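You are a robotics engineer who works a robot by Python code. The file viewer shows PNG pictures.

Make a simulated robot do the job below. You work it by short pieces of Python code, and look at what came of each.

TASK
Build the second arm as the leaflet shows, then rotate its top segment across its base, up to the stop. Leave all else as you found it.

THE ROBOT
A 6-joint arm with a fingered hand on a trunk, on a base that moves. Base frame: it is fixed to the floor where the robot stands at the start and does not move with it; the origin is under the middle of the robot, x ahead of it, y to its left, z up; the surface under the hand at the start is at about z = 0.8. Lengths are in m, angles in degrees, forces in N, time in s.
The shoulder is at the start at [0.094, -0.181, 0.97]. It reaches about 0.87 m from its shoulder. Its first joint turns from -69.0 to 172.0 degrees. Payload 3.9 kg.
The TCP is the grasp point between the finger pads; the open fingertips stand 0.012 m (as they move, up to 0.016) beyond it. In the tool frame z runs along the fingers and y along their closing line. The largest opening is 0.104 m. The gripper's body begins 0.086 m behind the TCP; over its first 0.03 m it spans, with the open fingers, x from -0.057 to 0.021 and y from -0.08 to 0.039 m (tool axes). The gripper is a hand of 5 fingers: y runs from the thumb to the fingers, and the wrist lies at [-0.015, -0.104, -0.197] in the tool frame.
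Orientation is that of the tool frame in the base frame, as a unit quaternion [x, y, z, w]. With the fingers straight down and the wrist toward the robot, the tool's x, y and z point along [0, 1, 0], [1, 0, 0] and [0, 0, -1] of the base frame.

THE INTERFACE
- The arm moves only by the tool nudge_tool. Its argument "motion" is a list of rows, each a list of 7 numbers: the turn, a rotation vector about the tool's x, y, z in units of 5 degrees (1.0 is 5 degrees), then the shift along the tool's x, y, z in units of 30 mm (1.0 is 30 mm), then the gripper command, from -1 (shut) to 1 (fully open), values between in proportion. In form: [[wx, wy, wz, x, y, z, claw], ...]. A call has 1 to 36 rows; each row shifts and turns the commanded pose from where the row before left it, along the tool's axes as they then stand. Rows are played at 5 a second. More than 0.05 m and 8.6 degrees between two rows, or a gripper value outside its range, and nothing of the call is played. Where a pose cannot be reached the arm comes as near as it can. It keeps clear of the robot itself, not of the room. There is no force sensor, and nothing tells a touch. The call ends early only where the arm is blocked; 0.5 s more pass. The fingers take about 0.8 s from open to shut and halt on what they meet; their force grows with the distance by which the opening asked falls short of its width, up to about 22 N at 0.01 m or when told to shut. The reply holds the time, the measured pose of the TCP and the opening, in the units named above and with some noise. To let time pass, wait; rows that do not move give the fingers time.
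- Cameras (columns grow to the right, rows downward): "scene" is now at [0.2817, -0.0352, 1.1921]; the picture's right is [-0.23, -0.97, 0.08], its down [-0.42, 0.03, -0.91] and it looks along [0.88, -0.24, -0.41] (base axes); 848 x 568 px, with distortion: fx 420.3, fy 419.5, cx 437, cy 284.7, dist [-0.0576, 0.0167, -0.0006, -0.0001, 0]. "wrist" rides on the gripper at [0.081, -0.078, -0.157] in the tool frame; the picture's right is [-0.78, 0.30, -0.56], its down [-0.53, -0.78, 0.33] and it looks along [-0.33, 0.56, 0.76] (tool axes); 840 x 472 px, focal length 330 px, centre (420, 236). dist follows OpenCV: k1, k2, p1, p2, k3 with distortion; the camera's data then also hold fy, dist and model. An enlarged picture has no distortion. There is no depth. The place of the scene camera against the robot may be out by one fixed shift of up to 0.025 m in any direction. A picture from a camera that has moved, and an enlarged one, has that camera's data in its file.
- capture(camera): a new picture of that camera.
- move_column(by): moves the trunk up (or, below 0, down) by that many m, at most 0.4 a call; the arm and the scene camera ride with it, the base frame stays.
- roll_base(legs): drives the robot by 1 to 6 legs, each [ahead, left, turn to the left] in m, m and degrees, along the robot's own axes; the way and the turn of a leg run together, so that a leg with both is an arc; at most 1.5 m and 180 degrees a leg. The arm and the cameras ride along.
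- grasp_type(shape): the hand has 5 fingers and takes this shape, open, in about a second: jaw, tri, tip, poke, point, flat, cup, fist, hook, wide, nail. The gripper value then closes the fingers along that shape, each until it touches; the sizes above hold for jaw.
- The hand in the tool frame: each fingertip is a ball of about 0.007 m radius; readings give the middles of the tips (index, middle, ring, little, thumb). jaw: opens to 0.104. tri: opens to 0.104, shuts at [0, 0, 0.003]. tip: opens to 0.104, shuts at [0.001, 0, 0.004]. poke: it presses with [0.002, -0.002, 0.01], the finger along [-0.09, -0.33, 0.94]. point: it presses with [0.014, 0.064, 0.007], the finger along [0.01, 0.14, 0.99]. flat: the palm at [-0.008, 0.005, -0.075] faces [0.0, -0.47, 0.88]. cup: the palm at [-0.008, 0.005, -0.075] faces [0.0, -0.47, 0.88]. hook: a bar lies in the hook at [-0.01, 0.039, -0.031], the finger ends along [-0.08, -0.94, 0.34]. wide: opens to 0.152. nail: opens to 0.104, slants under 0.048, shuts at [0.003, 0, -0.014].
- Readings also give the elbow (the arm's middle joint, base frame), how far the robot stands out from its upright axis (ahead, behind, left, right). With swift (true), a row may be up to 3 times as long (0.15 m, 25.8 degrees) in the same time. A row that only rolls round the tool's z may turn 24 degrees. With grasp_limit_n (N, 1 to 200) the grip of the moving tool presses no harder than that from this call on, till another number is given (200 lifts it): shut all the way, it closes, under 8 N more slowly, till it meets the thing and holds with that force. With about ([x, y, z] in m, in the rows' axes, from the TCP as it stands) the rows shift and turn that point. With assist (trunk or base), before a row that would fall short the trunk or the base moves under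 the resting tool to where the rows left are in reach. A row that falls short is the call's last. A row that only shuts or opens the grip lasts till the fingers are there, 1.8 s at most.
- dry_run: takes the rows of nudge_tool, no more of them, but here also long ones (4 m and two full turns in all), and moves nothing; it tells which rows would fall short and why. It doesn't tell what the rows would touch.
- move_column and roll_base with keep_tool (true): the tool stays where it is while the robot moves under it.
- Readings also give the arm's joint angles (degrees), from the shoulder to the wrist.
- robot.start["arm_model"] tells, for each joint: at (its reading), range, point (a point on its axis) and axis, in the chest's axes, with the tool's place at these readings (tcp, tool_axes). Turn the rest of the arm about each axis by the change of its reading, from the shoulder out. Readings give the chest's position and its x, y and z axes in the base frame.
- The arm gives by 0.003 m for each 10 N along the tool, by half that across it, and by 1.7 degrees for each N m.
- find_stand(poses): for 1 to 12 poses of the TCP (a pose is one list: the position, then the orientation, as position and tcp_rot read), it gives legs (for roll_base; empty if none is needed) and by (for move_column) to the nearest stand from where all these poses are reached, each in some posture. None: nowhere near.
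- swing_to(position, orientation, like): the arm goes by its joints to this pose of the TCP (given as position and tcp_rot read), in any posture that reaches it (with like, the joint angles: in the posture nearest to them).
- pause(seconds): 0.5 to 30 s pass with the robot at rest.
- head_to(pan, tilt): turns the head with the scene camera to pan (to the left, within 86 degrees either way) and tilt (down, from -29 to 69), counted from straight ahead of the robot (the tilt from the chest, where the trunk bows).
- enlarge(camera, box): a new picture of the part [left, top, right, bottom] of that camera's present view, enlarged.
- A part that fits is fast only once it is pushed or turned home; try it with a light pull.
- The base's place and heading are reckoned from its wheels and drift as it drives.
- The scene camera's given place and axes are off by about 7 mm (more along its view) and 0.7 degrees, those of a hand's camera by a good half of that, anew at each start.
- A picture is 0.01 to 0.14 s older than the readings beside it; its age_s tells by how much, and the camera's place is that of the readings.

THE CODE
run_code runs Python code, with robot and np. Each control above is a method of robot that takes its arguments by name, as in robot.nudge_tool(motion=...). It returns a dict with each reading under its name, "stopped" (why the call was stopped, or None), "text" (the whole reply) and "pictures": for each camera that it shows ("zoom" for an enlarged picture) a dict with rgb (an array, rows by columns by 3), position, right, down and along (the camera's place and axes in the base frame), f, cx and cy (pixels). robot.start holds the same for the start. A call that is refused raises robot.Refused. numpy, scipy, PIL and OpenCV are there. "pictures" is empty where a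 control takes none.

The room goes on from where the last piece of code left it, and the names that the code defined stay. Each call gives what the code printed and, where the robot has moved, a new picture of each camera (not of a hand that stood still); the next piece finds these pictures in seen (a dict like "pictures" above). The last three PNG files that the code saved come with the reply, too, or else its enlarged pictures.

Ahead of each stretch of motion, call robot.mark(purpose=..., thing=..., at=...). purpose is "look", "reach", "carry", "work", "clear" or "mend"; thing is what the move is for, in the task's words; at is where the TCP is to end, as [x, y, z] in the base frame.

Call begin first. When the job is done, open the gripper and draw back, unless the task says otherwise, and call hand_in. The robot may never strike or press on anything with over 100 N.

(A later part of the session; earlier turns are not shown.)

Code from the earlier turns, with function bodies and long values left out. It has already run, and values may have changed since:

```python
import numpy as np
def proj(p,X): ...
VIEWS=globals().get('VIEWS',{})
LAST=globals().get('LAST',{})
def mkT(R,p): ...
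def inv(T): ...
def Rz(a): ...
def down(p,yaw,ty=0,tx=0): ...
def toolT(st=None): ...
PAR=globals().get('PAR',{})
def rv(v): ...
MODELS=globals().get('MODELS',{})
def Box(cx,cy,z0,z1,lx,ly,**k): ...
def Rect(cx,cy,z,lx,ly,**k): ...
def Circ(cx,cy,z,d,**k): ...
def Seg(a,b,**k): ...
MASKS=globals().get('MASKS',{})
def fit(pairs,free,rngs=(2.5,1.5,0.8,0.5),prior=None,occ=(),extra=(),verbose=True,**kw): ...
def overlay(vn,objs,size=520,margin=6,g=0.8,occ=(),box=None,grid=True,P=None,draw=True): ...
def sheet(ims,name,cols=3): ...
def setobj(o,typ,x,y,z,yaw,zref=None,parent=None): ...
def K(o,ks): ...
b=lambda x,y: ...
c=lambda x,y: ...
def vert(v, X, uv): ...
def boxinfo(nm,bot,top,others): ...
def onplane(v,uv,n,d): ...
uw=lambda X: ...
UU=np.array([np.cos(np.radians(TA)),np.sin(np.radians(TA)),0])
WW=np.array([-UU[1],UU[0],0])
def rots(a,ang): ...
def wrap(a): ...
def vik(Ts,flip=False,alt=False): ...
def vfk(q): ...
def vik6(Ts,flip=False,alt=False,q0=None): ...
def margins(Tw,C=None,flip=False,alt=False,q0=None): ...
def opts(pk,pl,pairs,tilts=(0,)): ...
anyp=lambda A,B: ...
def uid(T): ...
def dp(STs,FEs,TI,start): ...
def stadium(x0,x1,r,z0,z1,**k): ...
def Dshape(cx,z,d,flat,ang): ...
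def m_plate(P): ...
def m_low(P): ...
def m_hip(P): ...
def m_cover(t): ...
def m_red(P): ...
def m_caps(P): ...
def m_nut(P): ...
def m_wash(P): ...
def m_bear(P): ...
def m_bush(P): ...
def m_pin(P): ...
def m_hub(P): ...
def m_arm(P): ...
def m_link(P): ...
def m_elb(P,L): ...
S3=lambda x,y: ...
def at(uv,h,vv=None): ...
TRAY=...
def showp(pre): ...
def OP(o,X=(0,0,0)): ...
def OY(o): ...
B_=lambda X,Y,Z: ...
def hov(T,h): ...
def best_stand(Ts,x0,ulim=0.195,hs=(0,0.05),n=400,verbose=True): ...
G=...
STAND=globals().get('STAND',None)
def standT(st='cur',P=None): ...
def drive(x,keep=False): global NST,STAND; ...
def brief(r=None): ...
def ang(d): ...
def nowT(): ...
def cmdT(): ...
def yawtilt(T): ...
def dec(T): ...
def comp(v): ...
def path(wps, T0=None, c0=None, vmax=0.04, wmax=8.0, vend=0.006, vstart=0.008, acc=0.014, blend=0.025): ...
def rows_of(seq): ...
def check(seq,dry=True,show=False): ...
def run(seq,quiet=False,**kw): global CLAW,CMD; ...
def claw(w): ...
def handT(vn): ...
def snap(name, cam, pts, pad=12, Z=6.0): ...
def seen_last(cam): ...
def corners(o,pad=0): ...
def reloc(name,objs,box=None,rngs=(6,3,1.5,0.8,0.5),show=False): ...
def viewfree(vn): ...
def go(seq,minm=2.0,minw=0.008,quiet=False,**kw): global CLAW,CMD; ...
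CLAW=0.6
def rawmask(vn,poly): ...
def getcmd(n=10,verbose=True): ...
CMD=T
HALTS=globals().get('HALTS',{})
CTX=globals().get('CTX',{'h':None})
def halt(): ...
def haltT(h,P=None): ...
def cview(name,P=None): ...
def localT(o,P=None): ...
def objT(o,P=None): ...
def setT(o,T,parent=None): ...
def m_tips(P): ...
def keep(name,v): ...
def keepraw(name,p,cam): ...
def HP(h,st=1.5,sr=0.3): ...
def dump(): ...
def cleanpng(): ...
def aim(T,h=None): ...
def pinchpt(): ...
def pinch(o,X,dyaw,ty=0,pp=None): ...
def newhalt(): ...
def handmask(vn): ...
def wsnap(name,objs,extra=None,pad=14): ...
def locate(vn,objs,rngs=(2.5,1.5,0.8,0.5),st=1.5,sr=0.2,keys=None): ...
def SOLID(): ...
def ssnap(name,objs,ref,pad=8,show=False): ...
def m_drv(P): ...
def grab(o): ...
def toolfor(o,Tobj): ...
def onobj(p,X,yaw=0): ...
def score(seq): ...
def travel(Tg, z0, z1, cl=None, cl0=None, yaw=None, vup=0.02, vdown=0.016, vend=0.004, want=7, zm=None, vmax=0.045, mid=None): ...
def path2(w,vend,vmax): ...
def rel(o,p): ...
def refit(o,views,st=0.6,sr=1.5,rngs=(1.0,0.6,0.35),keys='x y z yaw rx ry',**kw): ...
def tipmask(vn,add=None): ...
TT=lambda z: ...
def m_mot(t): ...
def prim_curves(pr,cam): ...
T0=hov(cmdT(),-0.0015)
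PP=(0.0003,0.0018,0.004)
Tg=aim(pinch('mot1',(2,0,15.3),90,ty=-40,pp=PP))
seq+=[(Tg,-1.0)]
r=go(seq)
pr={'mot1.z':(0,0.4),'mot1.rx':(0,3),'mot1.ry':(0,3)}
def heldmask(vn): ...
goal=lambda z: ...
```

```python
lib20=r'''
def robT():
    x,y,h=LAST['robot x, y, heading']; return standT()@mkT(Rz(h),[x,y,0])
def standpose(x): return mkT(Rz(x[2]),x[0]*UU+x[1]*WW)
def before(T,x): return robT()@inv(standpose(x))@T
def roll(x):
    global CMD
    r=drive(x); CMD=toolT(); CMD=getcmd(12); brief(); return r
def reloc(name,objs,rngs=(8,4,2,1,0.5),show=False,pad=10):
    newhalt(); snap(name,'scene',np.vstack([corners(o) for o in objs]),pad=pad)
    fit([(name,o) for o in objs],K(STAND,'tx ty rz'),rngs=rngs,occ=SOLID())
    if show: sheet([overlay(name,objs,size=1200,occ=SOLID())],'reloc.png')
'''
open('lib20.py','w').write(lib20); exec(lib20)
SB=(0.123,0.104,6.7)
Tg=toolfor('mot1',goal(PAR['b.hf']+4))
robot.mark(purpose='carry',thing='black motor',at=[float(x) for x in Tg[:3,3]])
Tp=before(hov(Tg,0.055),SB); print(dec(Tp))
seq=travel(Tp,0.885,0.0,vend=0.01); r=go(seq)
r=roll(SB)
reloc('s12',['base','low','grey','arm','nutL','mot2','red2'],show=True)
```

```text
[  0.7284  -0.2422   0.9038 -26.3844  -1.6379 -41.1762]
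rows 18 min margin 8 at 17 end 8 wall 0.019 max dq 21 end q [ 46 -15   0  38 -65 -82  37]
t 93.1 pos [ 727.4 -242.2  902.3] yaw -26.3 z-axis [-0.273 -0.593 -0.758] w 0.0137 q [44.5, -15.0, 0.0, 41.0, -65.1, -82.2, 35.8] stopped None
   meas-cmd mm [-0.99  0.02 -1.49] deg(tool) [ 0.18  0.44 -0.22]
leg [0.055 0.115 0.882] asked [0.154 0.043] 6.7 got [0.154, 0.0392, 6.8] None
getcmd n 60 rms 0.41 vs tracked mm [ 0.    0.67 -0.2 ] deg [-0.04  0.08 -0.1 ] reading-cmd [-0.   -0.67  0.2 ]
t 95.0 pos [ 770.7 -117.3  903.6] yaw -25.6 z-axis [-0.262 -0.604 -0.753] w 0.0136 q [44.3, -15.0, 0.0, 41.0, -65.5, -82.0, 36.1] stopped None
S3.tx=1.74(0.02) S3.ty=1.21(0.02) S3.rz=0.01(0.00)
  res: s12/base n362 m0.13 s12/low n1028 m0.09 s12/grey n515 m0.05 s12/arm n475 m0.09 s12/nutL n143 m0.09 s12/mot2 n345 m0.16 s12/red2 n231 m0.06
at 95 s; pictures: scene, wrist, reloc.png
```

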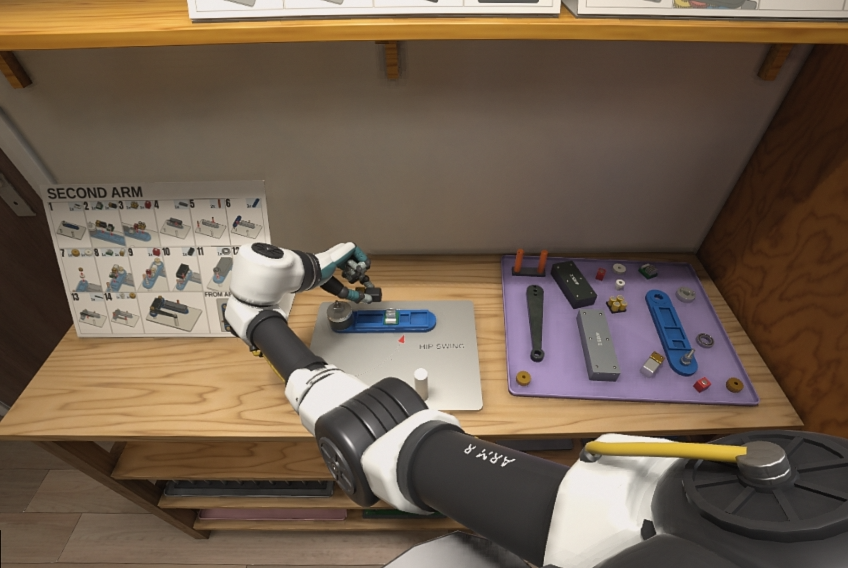

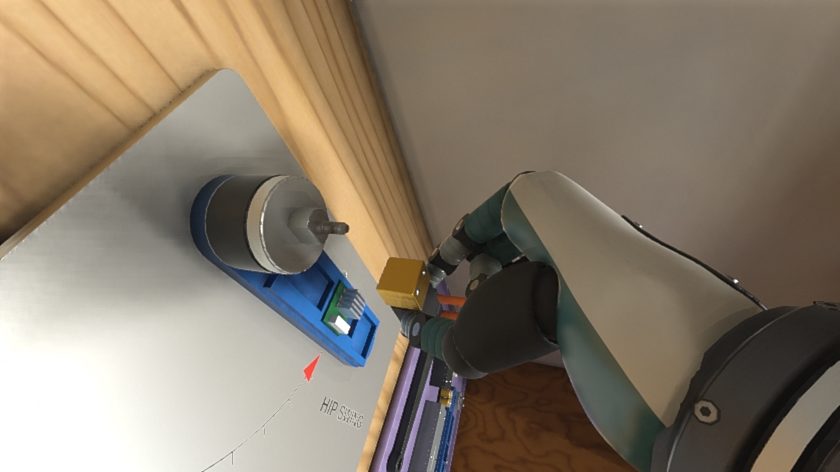

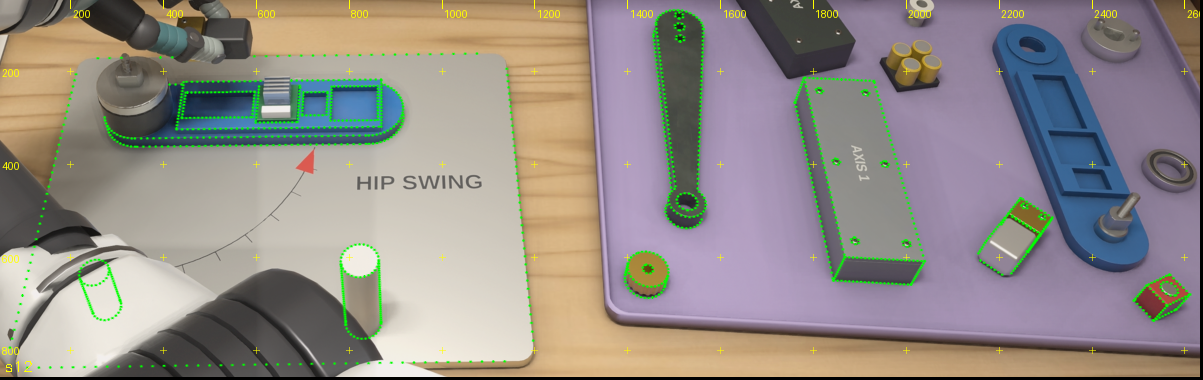

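```python
TRAY=[o for o in TRAY]
wsnap('w11',['mot1','low','hip'],pad=8,extra=[B_(-54,59,0),B_(-54,-50,0)]); locate('w11',['low','hip','base','drvN'],rngs=(4,2,1,0.5)); heldmask('w11')
ssnap('s13',['mot1'],['low','hip']); tipmask('s13'); MASKS['s13']=MASKS['s13'][1:2]
refit('mot1',['w11','s13'],st=1,rngs=(1.2,0.8,0.5)); rel('mot1','base')
sheet([overlay('w11',['mot1'],size=450),overlay('s13',['mot1'],size=700,margin=10)],'m.png')
```

```text
H7.tx=0.17(0.08) H7.ty=-2.67(0.08) H7.tz=-0.90(0.08) H7.rx=-0.13(0.04) H7.ry=-0.04(0.06) H7.rz=0.10(0.03)
  res: w11/low n802 m0.06 w11/hip n222 m0.23 w11/base n74 m0.05 w11/drvN n512 m0.04
s13.tx=0.23(0.35) s13.ty=-0.09(0.40) s13.tz=-0.40(0.33) s13.rx=0.00(0.03) s13.ry=0.01(0.03) s13.rz=0.00(0.02)
  res: s13/low n1027 m0.07 s13/hip n218 m0.17
mot1.x=-1.60(0.12) mot1.y=12.30(0.12) mot1.z=-15.00(0.07) mot1.yaw=-89.75(0.35) mot1.rx=39.47(0.31) mot1.ry=0.80(0.35)
  res: w11/mot1 n282 m0.07 s13/mot1 n152 m0.11
mot1 in base: xyz [62.33  0.29 73.22] yaw -0.67 lean x -1.69 y -1.17 deg
at 95 s; pictures: m.png
```

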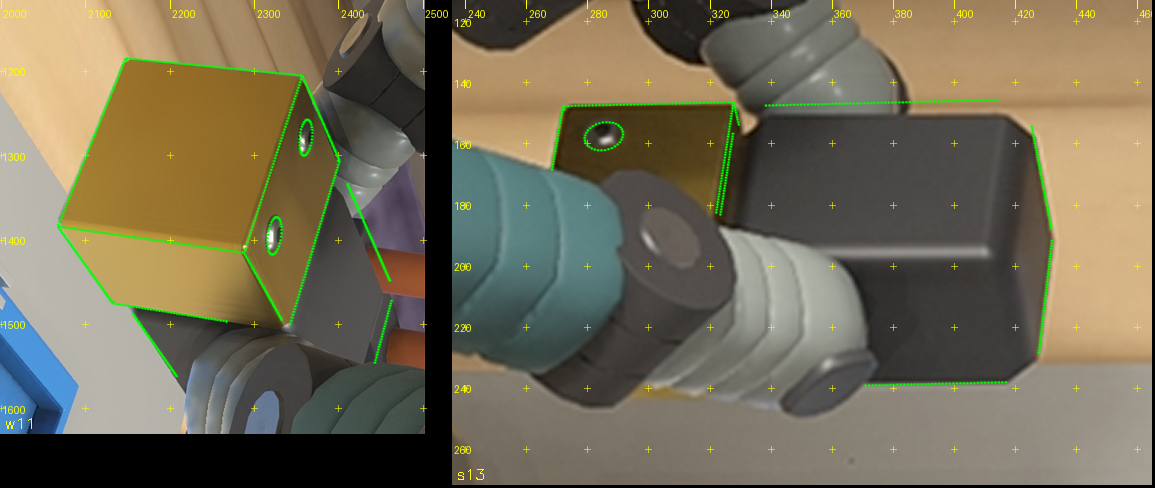

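```python
def m_mot(P):
    t='m2'; L,w,h,bl=P[t+'.l'],P[t+'.w'],P[t+'.h'],P[t+'.bl']; c=P['m.c']; x0=-L/2+bl+P['m.g']; x1=L/2; bw=P['m.bw']; bh=P['m.bh']; xm=(x0+x1)/2; l=x1-x0
    o=[Box(-L/2+bl/2,0,0,h,bl,w)]+[Circ(-L/2+P[t+'.sx'],j*P[t+'.sy'],h+0.5,P[t+'.sd']) for j in (-1,1)]
    o+=[Box(xm,0,0,bh,l-2*c,bw-2*c,edges=False),Box(xm,0,c,bh-c,l-2*c,bw,edges=False),Box(xm,0,c,bh-c,l,bw-2*c,edges=False),Box(xm,0,c/2,bh-c/2,l-c,bw-c,edges=False)]
    o+=[Rect(xm,0,bh,l-2*c,bw-2*c),Rect(xm,0,0,l-2*c,bw-2*c)]
    for s in (-1,1):
        o+=[Seg((x0+c,s*bw/2,z),(x1-c,s*bw/2,z)) for z in (c,bh-c)]+[Seg((x1-c,s*bw/2,c),(x1-c,s*bw/2,bh-c)),Seg((x1,s*(bw/2-c),c),(x1,s*(bw/2-c),bh-c))]
    o+=[Seg((x1,-bw/2+c,z),(x1,bw/2-c,z)) for z in (c,bh-c)]
    return o
MODELS.update(mot1=m_mot,mot2=m_mot); PAR.update({'m.c':2.5,'m.bw':21.4,'m.bh':21.2,'m.g':0.3})
fit([('w2','mot2'),('w4','mot2'),('s11','mot2'),('s1','mot2'),('w0','mot2'),('s12','mot2')],K('mot2','x y yaw')+K('m2','l w h bl')+['m.c','m.bw','m.bh','m.g'],rngs=(1,0.6,0.4))
refit('mot1',['w11','s13'],st=1,rngs=(0.8,0.5,0.35)); rel('mot1','base')
a1=overlay('w4',['mot2'],size=400); a2=overlay('s13',['mot1'],size=500)
cview('w11')
Tg=aim(toolfor('mot1',goal(PAR['b.hf']+4)))
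seq=path([(hov(Tg,0.03),None),(Tg,None)],vmax=0.015,vend=0.003); r=go(seq)
wsnap('w12',['mot1','low','hip'],pad=8,extra=[B_(-54,59,0),B_(-54,-30,0)]); locate('w12',['low','hip','base']); heldmask('w12')
ssnap('s14',['mot1'],['low','hip']); tipmask('s14'); MASKS['s14']=MASKS['s14'][1:2]
refit('mot1',['w12','s14'],st=0.4,sr=0.6,rngs=(0.8,0.5,0.35),occ=['hip']); rel('mot1','base'); print(PAR['b.p1x'])
sheet([a1,a2,overlay('s14',['mot1','low'],size=900,box=[*(proj(cview('s14'),OP('mot1'))-[260,200]),*(proj(cview('s14'),OP('mot1'))+[200,70])],occ=['hip'])],'m.png',cols=2)
```

```text
mot2.x=451.40(0.02) mot2.y=-542.23(0.04) mot2.yaw=108.59(0.07) m2.l=46.68(0.07) m2.w=21.41(0.06) m2.h=21.06(0.06) m2.bl=17.23(0.06) m.c=1.86(0.05) m.bw=21.69(0.06) m.bh=21.27(0.07) m.g=1.33(0.09)
  res: w2/mot2 n455 m0.07 w4/mot2 n438 m0.06 s11/mot2 n456 m0.16 s1/mot2 n454 m0.12 w0/mot2 n345 m0.07 s12/mot2 n522 m0.17
mot1.x=-1.61(0.10) mot1.y=12.53(0.09) mot1.z=-15.29(0.06) mot1.yaw=-90.47(0.24) mot1.rx=40.03(0.20) mot1.ry=0.91(0.30)
  res: w11/mot1 n331 m0.09 s13/mot1 n304 m0.15
mot1 in base: xyz [62.35  0.3  72.85] yaw -1.41 lean x -1.13 y -1.07 deg
rows 5 min margin 8 at 0 end 9 wall 0.269 max dq 3 end q [ 46 -14   0  28 -65 -75  45]
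t 96.5 pos [ 772.5 -111.9  850.2] yaw -24.2 z-axis [-0.255 -0.591 -0.766] w 0.0136 q [45.6, -14.1, 0.0, 29.6, -65.2, -76.0, 44.5] stopped None
   meas-cmd mm [-0.7  -1.59  0.21] deg(tool) [ 0.07 -0.1   0.1 ]
H8.tx=-0.65(0.05) H8.ty=-2.96(0.12) H8.tz=-0.13(0.09) H8.rx=-0.17(0.06) H8.ry=-0.13(0.08) H8.rz=0.07(0.04)
  res: w12/low n451 m0.06 w12/hip n187 m0.20 w12/base n40 m0.05
s14.tx=0.25(0.37) s14.ty=-0.22(0.41) s14.tz=-0.39(0.36) s14.rx=0.00(0.03) s14.ry=0.02(0.03) s14.rz=-0.01(0.03)
  res: s14/low n878 m0.08 s14/hip n75 m0.29
mot1.x=-1.65(0.10) mot1.y=12.58(0.09) mot1.z=-15.35(0.08) mot1.yaw=-90.93(0.23) mot1.rx=39.99(0.19) mot1.ry=0.97(0.28)
  res: w12/mot1 n282 m0.08 s14/mot1 n320 m0.24
mot1 in base: xyz [57.25 -0.62 20.15] yaw -0.51 lean x -0.04 y -0.04 deg
56.65421792376857
at 97 s; pictures: scene, wrist, m.png
```

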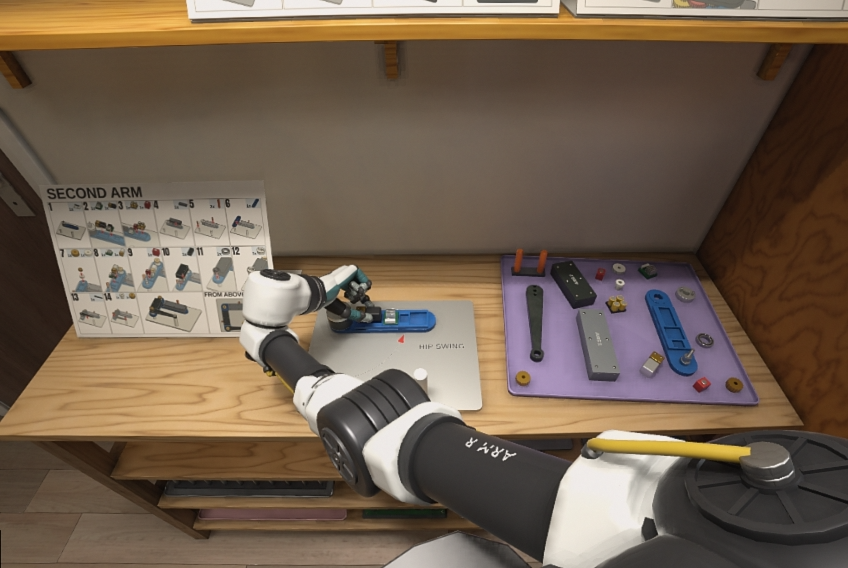

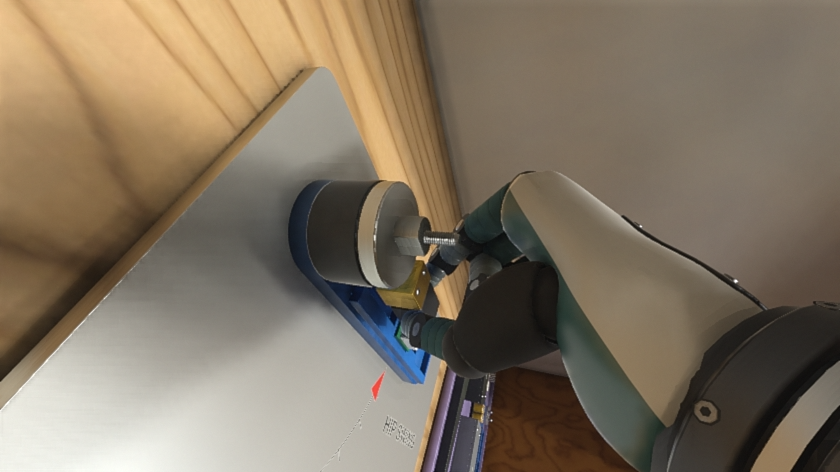

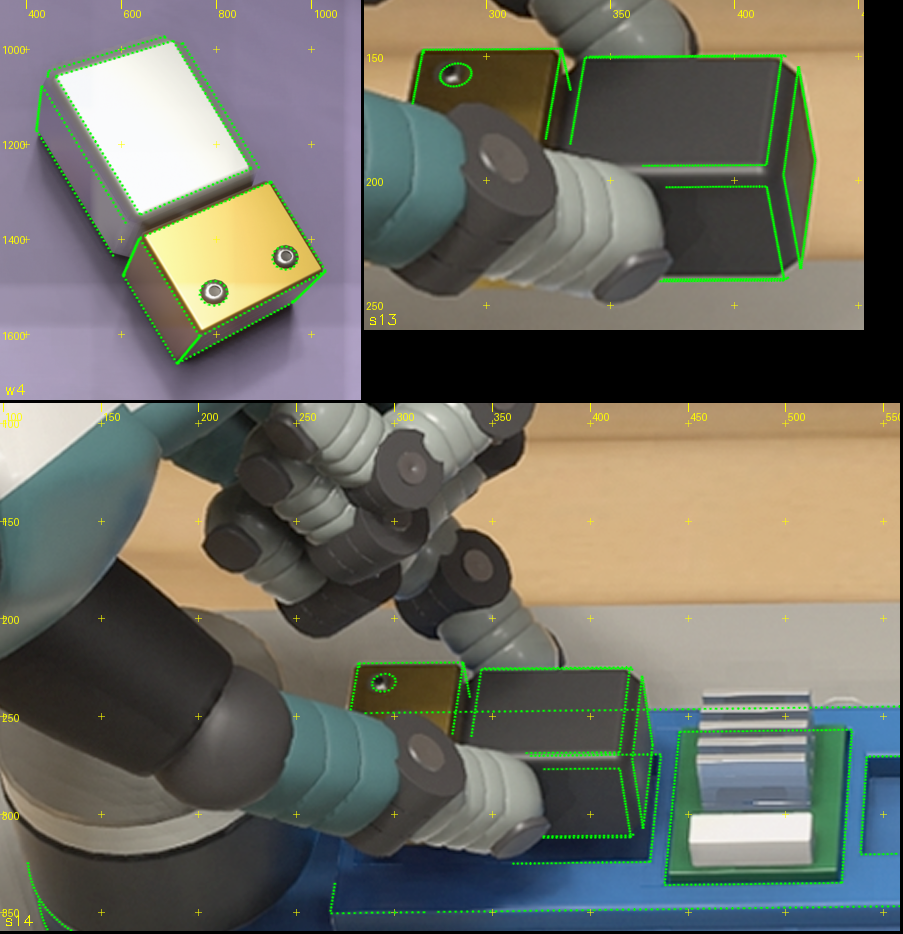

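```python
lib21=r'''
def insert(o,goal,zs,thing,**kw):
    TT=lambda z:aim(toolfor(o,goal(z)))
    robot.mark(purpose='work',thing=thing,at=[float(x) for x in TT(zs[-1])[:3,3]])
    z0=nowT()[2,3]; zo=(inv(goal(0))@objT(o))[2,3]*1e3
    r=go([(TT(z),CLAW) for z in zs],**kw)
    zp=zo+(nowT()[2,3]-z0)*1e3
    print('by the readings the part is at z %.2f (asked %.1f)'%(zp,zs[-1])); return zp
def pull(dz,n=2):
    T0=cmdT(); p0=nowT()[:3,3]
    r=go([(hov(T0,dz*1e-3*(i+1)/n),CLAW) for i in range(n)]+[(hov(T0,dz*1e-3),CLAW)],quiet=True)
    print('pull %.1f mm: hand moved'%dz,((nowT()[:3,3]-p0)*1e3).round(2),'w',r['width'])
'''
open('lib21.py','w').write(lib21); exec(lib21)
goal=lambda z:onobj('base',(PAR['b.p1x']-0.2,0,z))
zp=insert('mot1',goal,(18.7,17.3,15.5,13,10.5,8.5,6.5,6.5),'black motor')
ssnap('s15',['mot1','drvN'],['low']); tipmask('s15'); MASKS['s15']=MASKS['s15'][1:2]
setobj('chk','mot1',PAR['b.p1x']-0.2,0,10,0,parent='base'); refit('chk',['s15'],st=2,keys='x z',occ=['low','hip'])
sheet([overlay('s15',['chk'],size=700,margin=15,occ=['hip','low'])],'m.png')
```

```text
rows 8 min margin 9 at 0 end 10 wall 0.270 max dq 2 end q [ 48 -13   0  23 -65 -73  48]
t 98.2 pos [ 773.3 -109.7  838.6] yaw -23.8 z-axis [-0.249 -0.593 -0.766] w 0.014 q [46.9, -13.7, 0.0, 24.8, -65.7, -74.1, 47.4] stopped None
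   meas-cmd mm [-0.81  0.16  2.26] deg(tool) [ 0.01 -0.14  0.27]
by the readings the part is at z 8.55 (asked 6.5)
s15.tx=0.19(0.38) s15.ty=-0.19(0.41) s15.tz=-0.38(0.39) s15.rx=-0.00(0.03) s15.ry=0.02(0.03) s15.rz=-0.01(0.03)
  res: s15/low n892 m0.08
chk.x=56.35(0.08) chk.z=9.94(0.10)
  res: s15/chk n275 m0.19
at 98 s; pictures: scene, wrist, m.png
```

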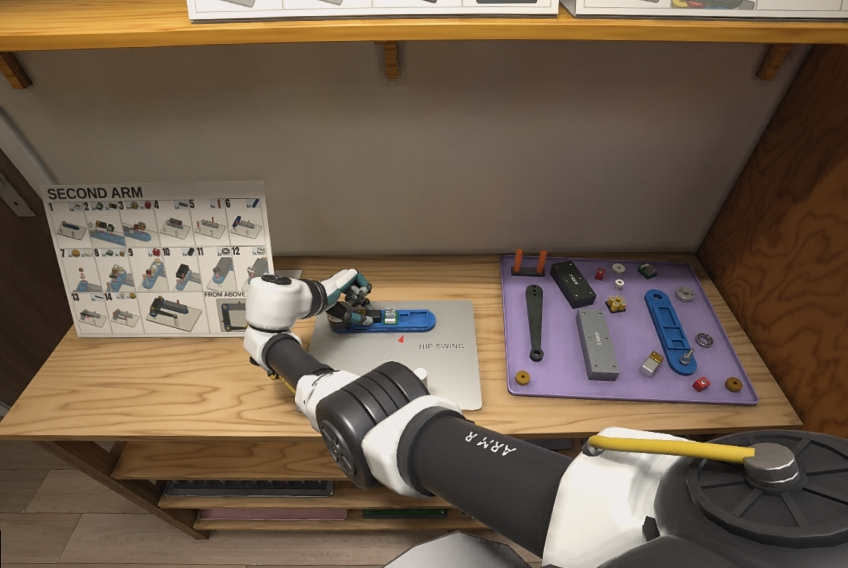

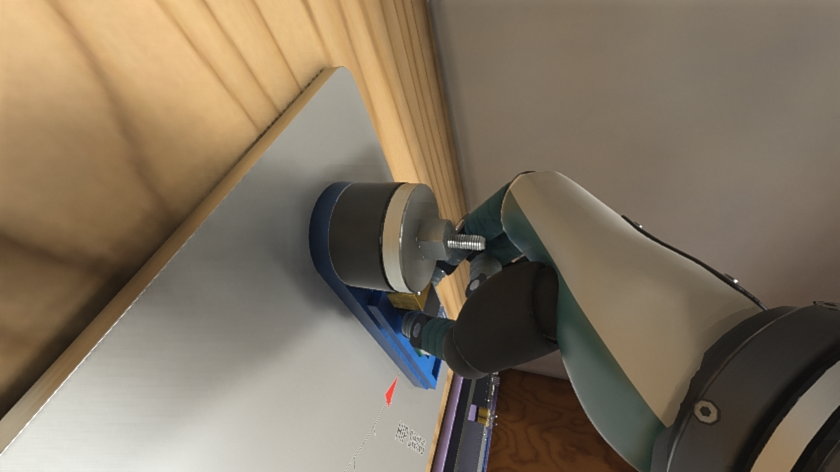

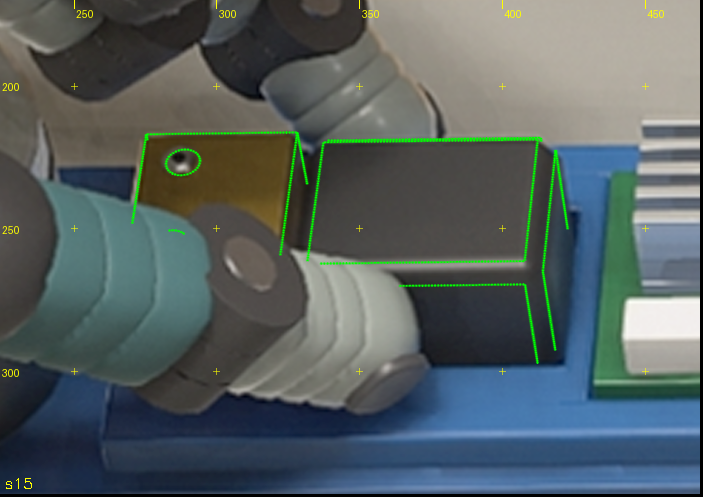

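```python
pull(6.0)
ssnap('s16',['chk','drvN'],['low']); tipmask('s16'); MASKS['s16']=MASKS['s16'][1:2]
refit('chk',['s16'],st=2,keys='x z',occ=['low','hip'],rngs=(2,1,0.5))
sheet([overlay('s16',['chk'],size=500,margin=15,occ=['hip','low'])],'m.png')
```

```text
rows 3 min margin 10 at 1 end 10 wall 0.270 max dq 3 end q [ 48 -13   0  23 -65 -73  48]
pull 6.0 mm: hand moved [-0.9 -1.6  1.5] w 0.014
s16.tx=0.16(0.38) s16.ty=-0.21(0.41) s16.tz=-0.29(0.39) s16.rx=0.00(0.03) s16.ry=0.02(0.03) s16.rz=-0.01(0.03)
  res: s16/low n874 m0.07
chk.x=56.44(0.07) chk.z=9.97(0.09)
  res: s16/chk n254 m0.18
at 99 s; pictures: scene, wrist, m.png
```

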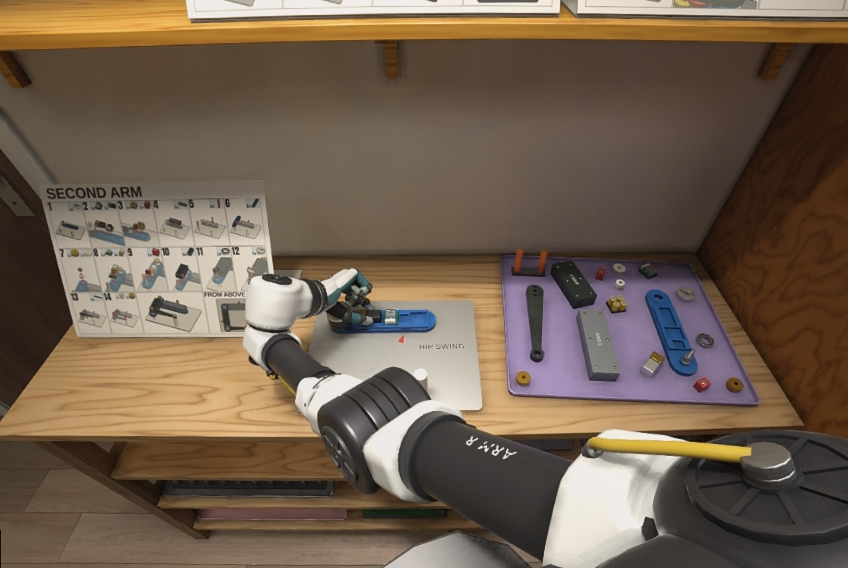

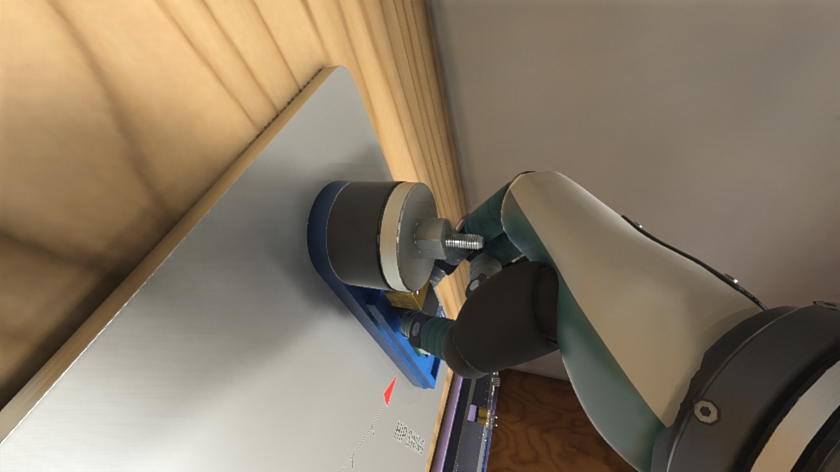

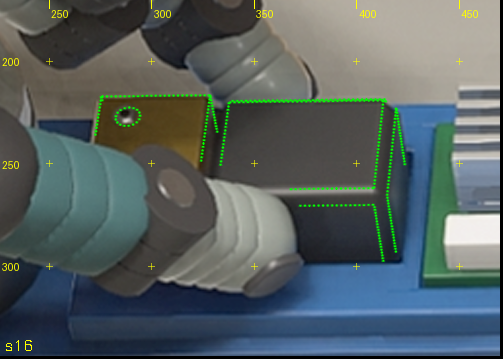

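```python
lib22=r'''
def zerocorr():
    h=newhalt()
    h2='H%d'%len(HALTS); HALTS[h2]=dict(HALTS[h],key=None); CTX['h']=h2
    for k in ('tx','ty','tz','rx','ry','rz'): PAR[h2+'.'+k]=0.0
def letgo(thing,w,dz=-0.0015):
    T0=hov(cmdT(),dz); robot.mark(purpose='clear',thing=thing,at=[float(x) for x in T0[:3,3]])
    return go([(T0,claw(w))],quiet=True)
def fromreading():
    h=newhalt(); d=(nowT()[:3,3]-cmdT()[:3,3])*1e3
    for k,x in zip(('tx','ty','tz'),d): PAR[h+'.'+k]=x
    for k in ('rx','ry','rz'): PAR[h+'.'+k]=0.0
NV=globals().get('NV',[20])
def nm(c): NV[0]+=1; return c+str(NV[0])
def wlook(objs,refs,extra=None,pad=8,rngs=(4,2,1,0.5),st=3,sr=0.3):
    fromreading(); vn=wsnap(nm('w'),objs+refs,extra=extra,pad=pad); locate(vn,refs,rngs=rngs,st=st,sr=sr); return vn
def slook(objs,refs,mask=True):
    vn=nm('s'); ssnap(vn,objs,refs)
    if mask: tipmask(vn)
    return vn
def reach(thing,Tgrip,w,hover=0.024,z0=0.885,z1=0.872,**kw):
    robot.mark(purpose='reach',thing=thing,at=[float(x) for x in Tgrip[:3,3]])
    return go(travel(hov(Tgrip,hover),z0,z1,cl=claw(w),**kw))
def grip(Tgrip,c=-1.0,**kw):
    Tg=aim(Tgrip); h=cmdT()[2,3]-Tg[2,3]
    seq=path([(hov(Tg,h*0.55),None),(Tg,None)],vmax=0.012,vend=0.003)+[(Tg,c)]
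    r=go(seq,**kw); print('tips',r['fingertips'][0],r['fingertips'][4]); return r
def ingrip(o,refs,keys='x y z yaw rx ry',zs=0.5,scene=None,extra=None,occ=()):
    vn=wlook([o],refs,extra=extra); heldmask(vn); vs=[vn]
    if scene: vs.append(slook([o],scene))
    refit(o,vs,st=3,sr=3,rngs=(3,2,1),keys=' '.join(k for k in keys.split() if k in('x','y','yaw')),verbose=False,occ=occ)
    pr={o+'.z':(PAR[o+'.z'],zs),o+'.rx':(0,2),o+'.ry':(0,2)}
    fit([(v,o) for v in vs],K(o,keys),prior=pr,rngs=(1,0.6,0.35),occ=occ)
    ims=[overlay(v,[o],size=450,occ=occ) for v in vs]; cview(vn); grab(o); return ims
PP=(0.0003,0.0,0.004)
'''
open('lib22.py','w').write(lib22); exec(lib22)
setobj('mot1','mot1',PAR['b.p1x']-0.1,0,9.95,0,parent='base')
letgo('black motor',0.031)
Tc=pinch('caps',(0,0,15.5),90,pp=PP)
r=reach('capacitor bank',Tc,0.044,z0=0.90)
vn=wlook([],['caps','grey','black'])
sheet([overlay(vn,['caps','TIPS'],size=700,margin=15)],'m.png')
```

```text
rows 1 min margin 9 at 0 end 9 wall 0.270 max dq 3 end q [ 47 -14   0  25 -65 -74  47]
rows 18 min margin 9 at 1 end 25 wall 0.164 max dq 13 end q [-14  68   0  75  65 -33  13]
t 104.5 pos [ 594.7 -587.1  846.5] yaw -16.2 z-axis [ 0.004  0.001 -1.   ] w 0.0437 q [-18.4, 70.5, 0.0, 77.6, 62.8, -30.7, 18.6] stopped None
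   meas-cmd mm [-0.2   1.08 -1.01] deg(tool) [-0.23  0.11  0.15]
H11.tx=0.44(0.04) H11.ty=-1.04(0.05) H11.tz=-0.90(0.10) H11.rx=-0.04(0.07) H11.ry=-0.16(0.04) H11.rz=-0.17(0.02)
  res: w21/caps n491 m0.08 w21/grey n212 m0.03 w21/black n558 m0.03
at 105 s; pictures: scene, wrist, m.png
```

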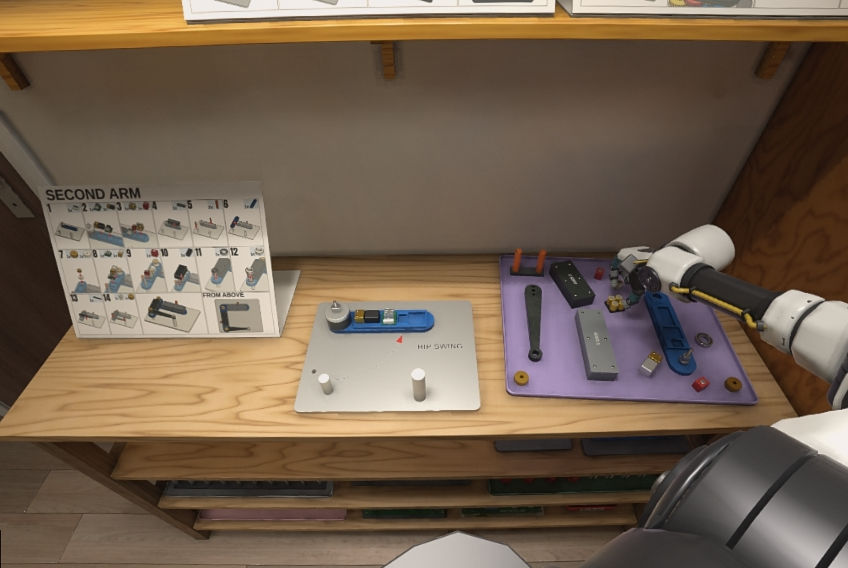

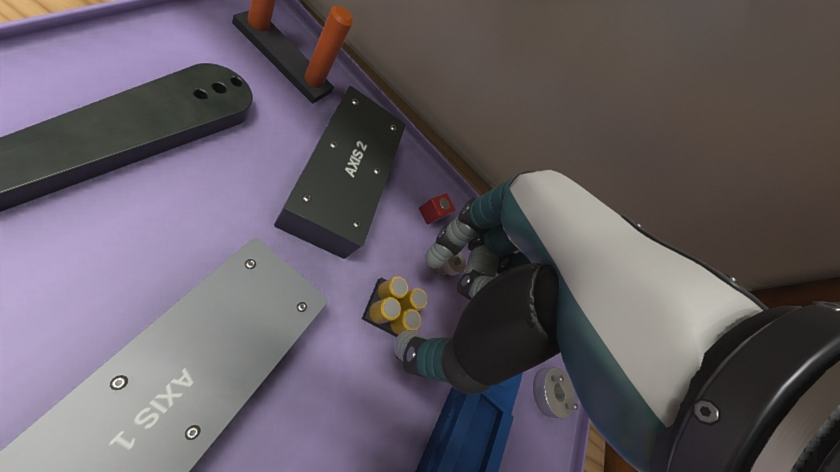

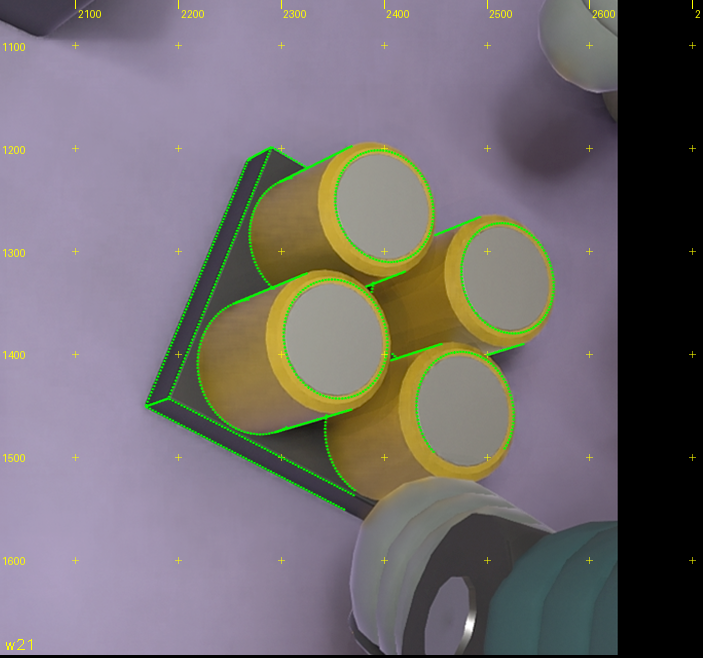

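```python
fit([(vn,'caps'),('s1','caps'),('s11','caps')],K('caps','x y yaw')+K('cap','l w h sx sy H d dt'),rngs=(0.6,0.4))
cview(vn)
r=grip(pinch('caps',(0,0,15.5),90,pp=PP))
ims=ingrip('caps',['grey','black'],scene=['black','grey'])
sheet(ims,'m.png')
```

```text
caps.x=594.98(0.04) caps.y=-587.87(0.06) caps.yaw=-106.11(0.13) cap.l=31.66(0.11) cap.w=29.68(0.12) cap.h=5.58(0.07) cap.sx=7.98(0.03) cap.sy=7.46(0.04) cap.H=22.25(0.08) cap.d=13.89(0.06) cap.dt=11.60(0.07)
  res: w21/caps n485 m0.06 s1/caps n518 m0.08 s11/caps n534 m0.08
rows 4 min margin 27 at 0 end 29 wall 0.172 max dq 6 end q [-10  63   0  72  61 -35   9]
t 107.0 pos [ 594.4 -586.9  824.2] yaw -15.7 z-axis [-0.003  0.008 -1.   ] w 0.0213 q [-12.2, 64.6, 0.0, 73.5, 62.1, -33.9, 11.0] stopped None
   meas-cmd mm [-0.03  0.22 -0.2 ] deg(tool) [ 0.13  0.37 -0.27]
tips [0.0009, 0.0146, 0.0035] [0.0009, -0.0176, 0.0016]
H12.tx=-0.15(0.07) H12.ty=-0.89(0.04) H12.tz=-1.24(0.20) H12.rx=0.35(0.12) H12.ry=0.04(0.06) H12.rz=0.24(0.02)
  res: w22/grey n209 m0.03 w22/black n556 m0.04
s23.tx=0.23(0.29) s23.ty=-0.28(0.34) s23.tz=-0.09(0.39) s23.rx=-0.01(0.02) s23.ry=0.02(0.02) s23.rz=0.02(0.03)
  res: s23/black n506 m0.04 s23/grey n532 m0.04
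caps.x=593.25(0.12) caps.y=-586.25(0.14) caps.z=0.68(0.18) caps.yaw=-103.74(0.24) caps.rx=1.01(0.27) caps.ry=0.37(0.30)
  res: w22/caps n387 m0.06 s23/caps n329 m0.06
caps.x=-1.4 caps.y=1.3 caps.z=-18.5 caps.yaw=-88.0 caps.rx=0.5 caps.ry=0.3
at 107 s; pictures: scene, wrist, m.png
```

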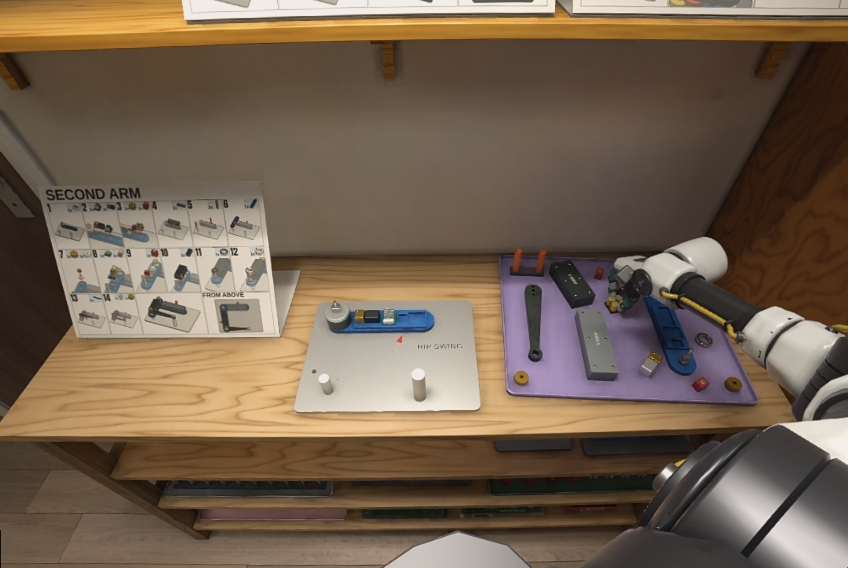

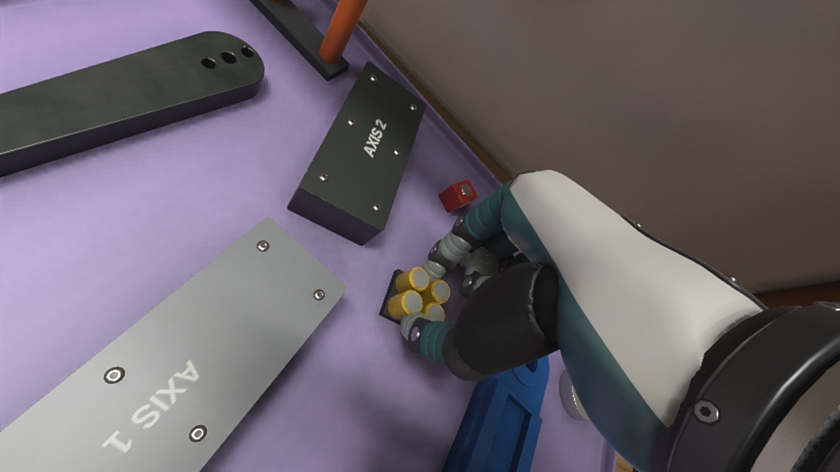

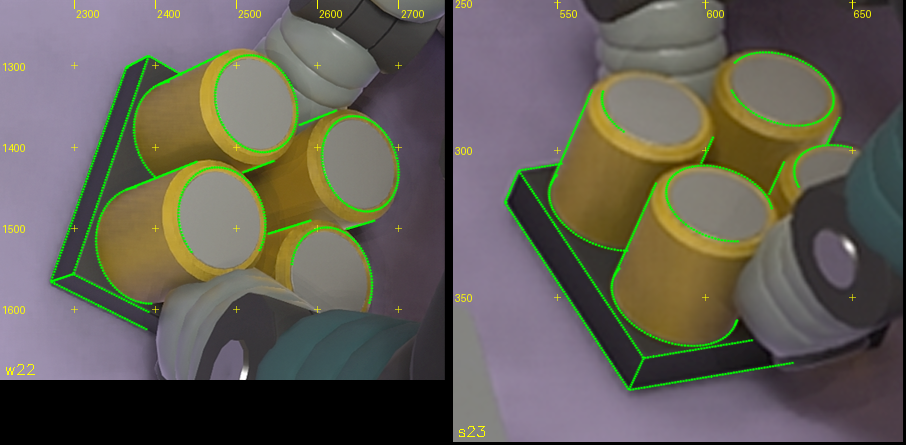

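```python
lib23=r'''
def carry(o,Tobj,thing,z0=0.885,z1=0.88,corr=(0,0,0),**kw):
    Tg=toolfor(o,Tobj); Tg[:3,3]-=np.array(corr)*1e-3
    robot.mark(purpose='carry',thing=thing,at=[float(x) for x in Tg[:3,3]])
    return go(travel(Tg,z0,z1,**kw))
def aligned(o,wrefs,srefs,parent,extra=None,st=0.6,sr=1.2,occ=(),size=450,margin=8,keys='x y z yaw rx ry'):
    vn=wlook([o],wrefs,extra=extra); heldmask(vn); vs=[vn]
    if srefs: vs.append(slook([o],srefs))
    refit(o,vs,st=st,sr=sr,rngs=(1.2,0.7,0.35),occ=occ,keys=keys); cview(vn); rel(o,parent)
    ims=[overlay(v,[o],size=size,occ=occ,margin=margin) for v in vs]; cview(vn); return ims
def seated(typ,X,yaw,parent,srefs,occ,keys='z',size=450,wrefs=None,mask=True):
    setobj('chk',typ,*X,yaw,parent=parent); vs=[]
    if srefs: vs.append(slook(['chk'],srefs,mask=mask))
    if wrefs: vn=wlook(['chk'],wrefs); heldmask(vn); vs.append(vn)
    refit('chk',vs,st=3,sr=3,keys=keys,occ=occ,rngs=(2.5,1.2,0.6,0.35))
    return [overlay(v,['chk'],size=size,occ=occ,margin=8) for v in vs]
'''
open('lib23.py','w').write(lib23); exec(lib23)
goal=lambda z:onobj('base',(PAR['b.p4x'],0,z))
r=carry('caps',goal(PAR['b.hf']+4.5),'capacitor bank',z0=0.875,z1=0.872,corr=(0,-1.5,-0.5))
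ims=aligned('caps',['low','hip','drvN','mot1'],['low','hip'],'base',extra=[B_(108.8,40,0)]); print(PAR['b.p4x'])
ims.append(overlay(VIEWS[list(VIEWS)[-2]] and [k for k in VIEWS if k[0]=='w'][-1],['hole1'],size=300,margin=8))
sheet(ims,'m.png')
```

```text
rows 15 min margin 11 at 2 end 25 wall 0.159 max dq 10 end q [ 21   2   0  85 -18 -74  33]
t 111.1 pos [ 732.5 -199.2  850.3] yaw -26.6 z-axis [ 0.001 -0.009 -1.   ] w 0.0183 q [20.6, 2.2, 0.0, 86.0, -18.4, -74.2, 32.9] stopped None
   meas-cmd mm [-0.07  0.41  1.48] deg(tool) [ 0.06  0.11 -0.1 ]
H13.tx=0.41(0.06) H13.ty=-1.28(0.06) H13.tz=0.06(0.13) H13.rx=-0.19(0.08) H13.ry=-0.11(0.10) H13.rz=0.07(0.04)
  res: w24/low n690 m0.06 w24/hip n222 m0.10 w24/drvN n542 m0.05 w24/mot1 n363 m0.11
s25.tx=-0.02(0.36) s25.ty=-0.15(0.40) s25.tz=-0.11(0.34) s25.rx=-0.00(0.03) s25.ry=0.03(0.03) s25.rz=0.00(0.03)
  res: s25/low n511 m0.14 s25/hip n213 m0.10
caps.x=-1.10(0.14) caps.y=0.70(0.12) caps.z=-18.50(0.23) caps.yaw=-89.49(0.27) caps.rx=0.18(0.34) caps.ry=0.22(0.39)
  res: w24/caps n392 m0.07 s25/caps n36 m0.10
caps in base: xyz [152.62   0.6   20.52] yaw -1.39 lean x -0.50 y -0.27 deg
152.33576775858256
at 111 s; pictures: scene, wrist, m.png
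```

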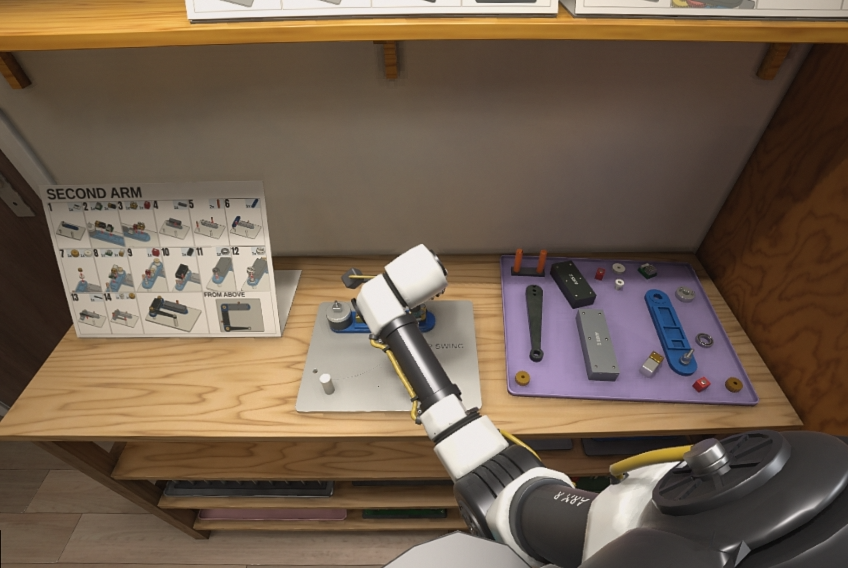

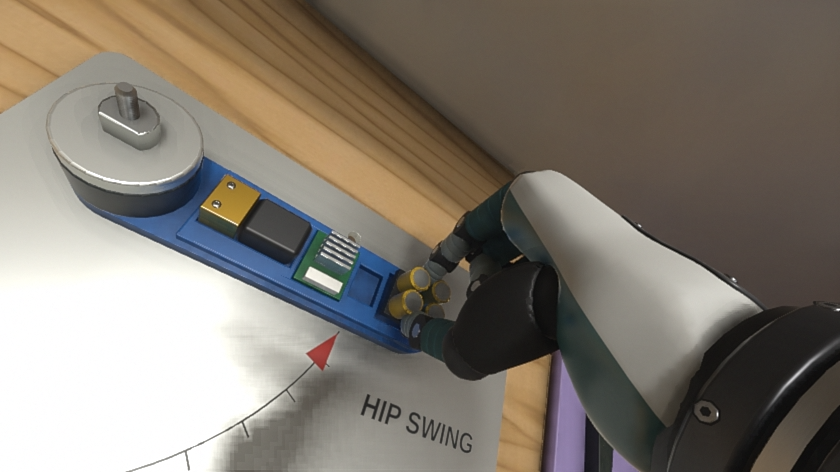

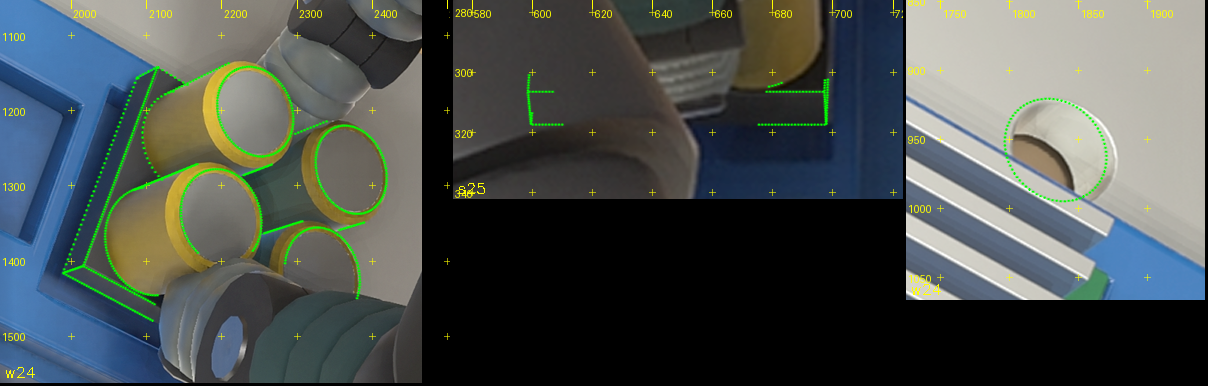

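```python
PAR['hole1.x'],PAR['hole1.y']=110.0,33.1
fit([('w24','hole1')],K('hole1','x y'),rngs=(0.8,0.5),occ=['low','drvN']); cview('w24')
zp=insert('caps',goal,(18.8,17.3,15.5,13,10.5,8.3,6.2,6.2),'capacitor bank')
ims=seated('caps',(PAR['b.p4x'],0,10),0,'base',None,['low'],keys='z',wrefs=['low','hip','drvN','mot1'])
if abs(PAR['chk.z']-10)<0.8:
    pull(6.3)
    ims+=seated('caps',(PAR['b.p4x'],0,10),0,'base',None,['low'],keys='z',wrefs=['low','hip','drvN','mot1'])
sheet(ims,'m.png')
```

```text
hole1.x=109.52(0.16) hole1.y=32.92(0.19)
  res: w24/hole1 n25 m0.06
rows 8 min margin 26 at 7 end 26 wall 0.265 max dq 2 end q [ 20   3   0  84 -17 -71  33]
t 112.8 pos [ 733.2 -198.8  838.4] yaw -25.3 z-axis [ 0.007 -0.    -1.   ] w 0.0189 q [19.9, 2.8, 0.0, 84.9, -16.8, -71.9, 32.5] stopped None
   meas-cmd mm [1.01 0.47 3.91] deg(tool) [-0.33  0.22 -0.05]
by the readings the part is at z 8.62 (asked 6.2)
H14.tx=0.45(0.06) H14.ty=-1.18(0.05) H14.tz=4.02(0.12) H14.rx=-0.18(0.07) H14.ry=-0.43(0.10) H14.rz=-0.07(0.04)
  res: w26/low n674 m0.06 w26/hip n225 m0.11 w26/drvN n542 m0.06 w26/mot1 n358 m0.15
chk.z=10.18(0.09)
  res: w26/chk n321 m0.08
rows 3 min margin 26 at 0 end 26 wall 0.265 max dq 1 end q [ 20   3   0  84 -16 -72  32]
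pull 6.3 mm: hand moved [ 0.  -0.1  0.5] w 0.0184
H15.tx=0.42(0.06) H15.ty=-1.23(0.05) H15.tz=-1.81(0.12) H15.rx=-0.13(0.07) H15.ry=-0.12(0.10) H15.rz=-0.05(0.04)
  res: w27/low n682 m0.06 w27/hip n224 m0.11 w27/drvN n542 m0.05 w27/mot1 n359 m0.14
chk.z=10.18(0.09)
  res: w27/chk n311 m0.08
at 114 s; pictures: scene, wrist, m.png
```

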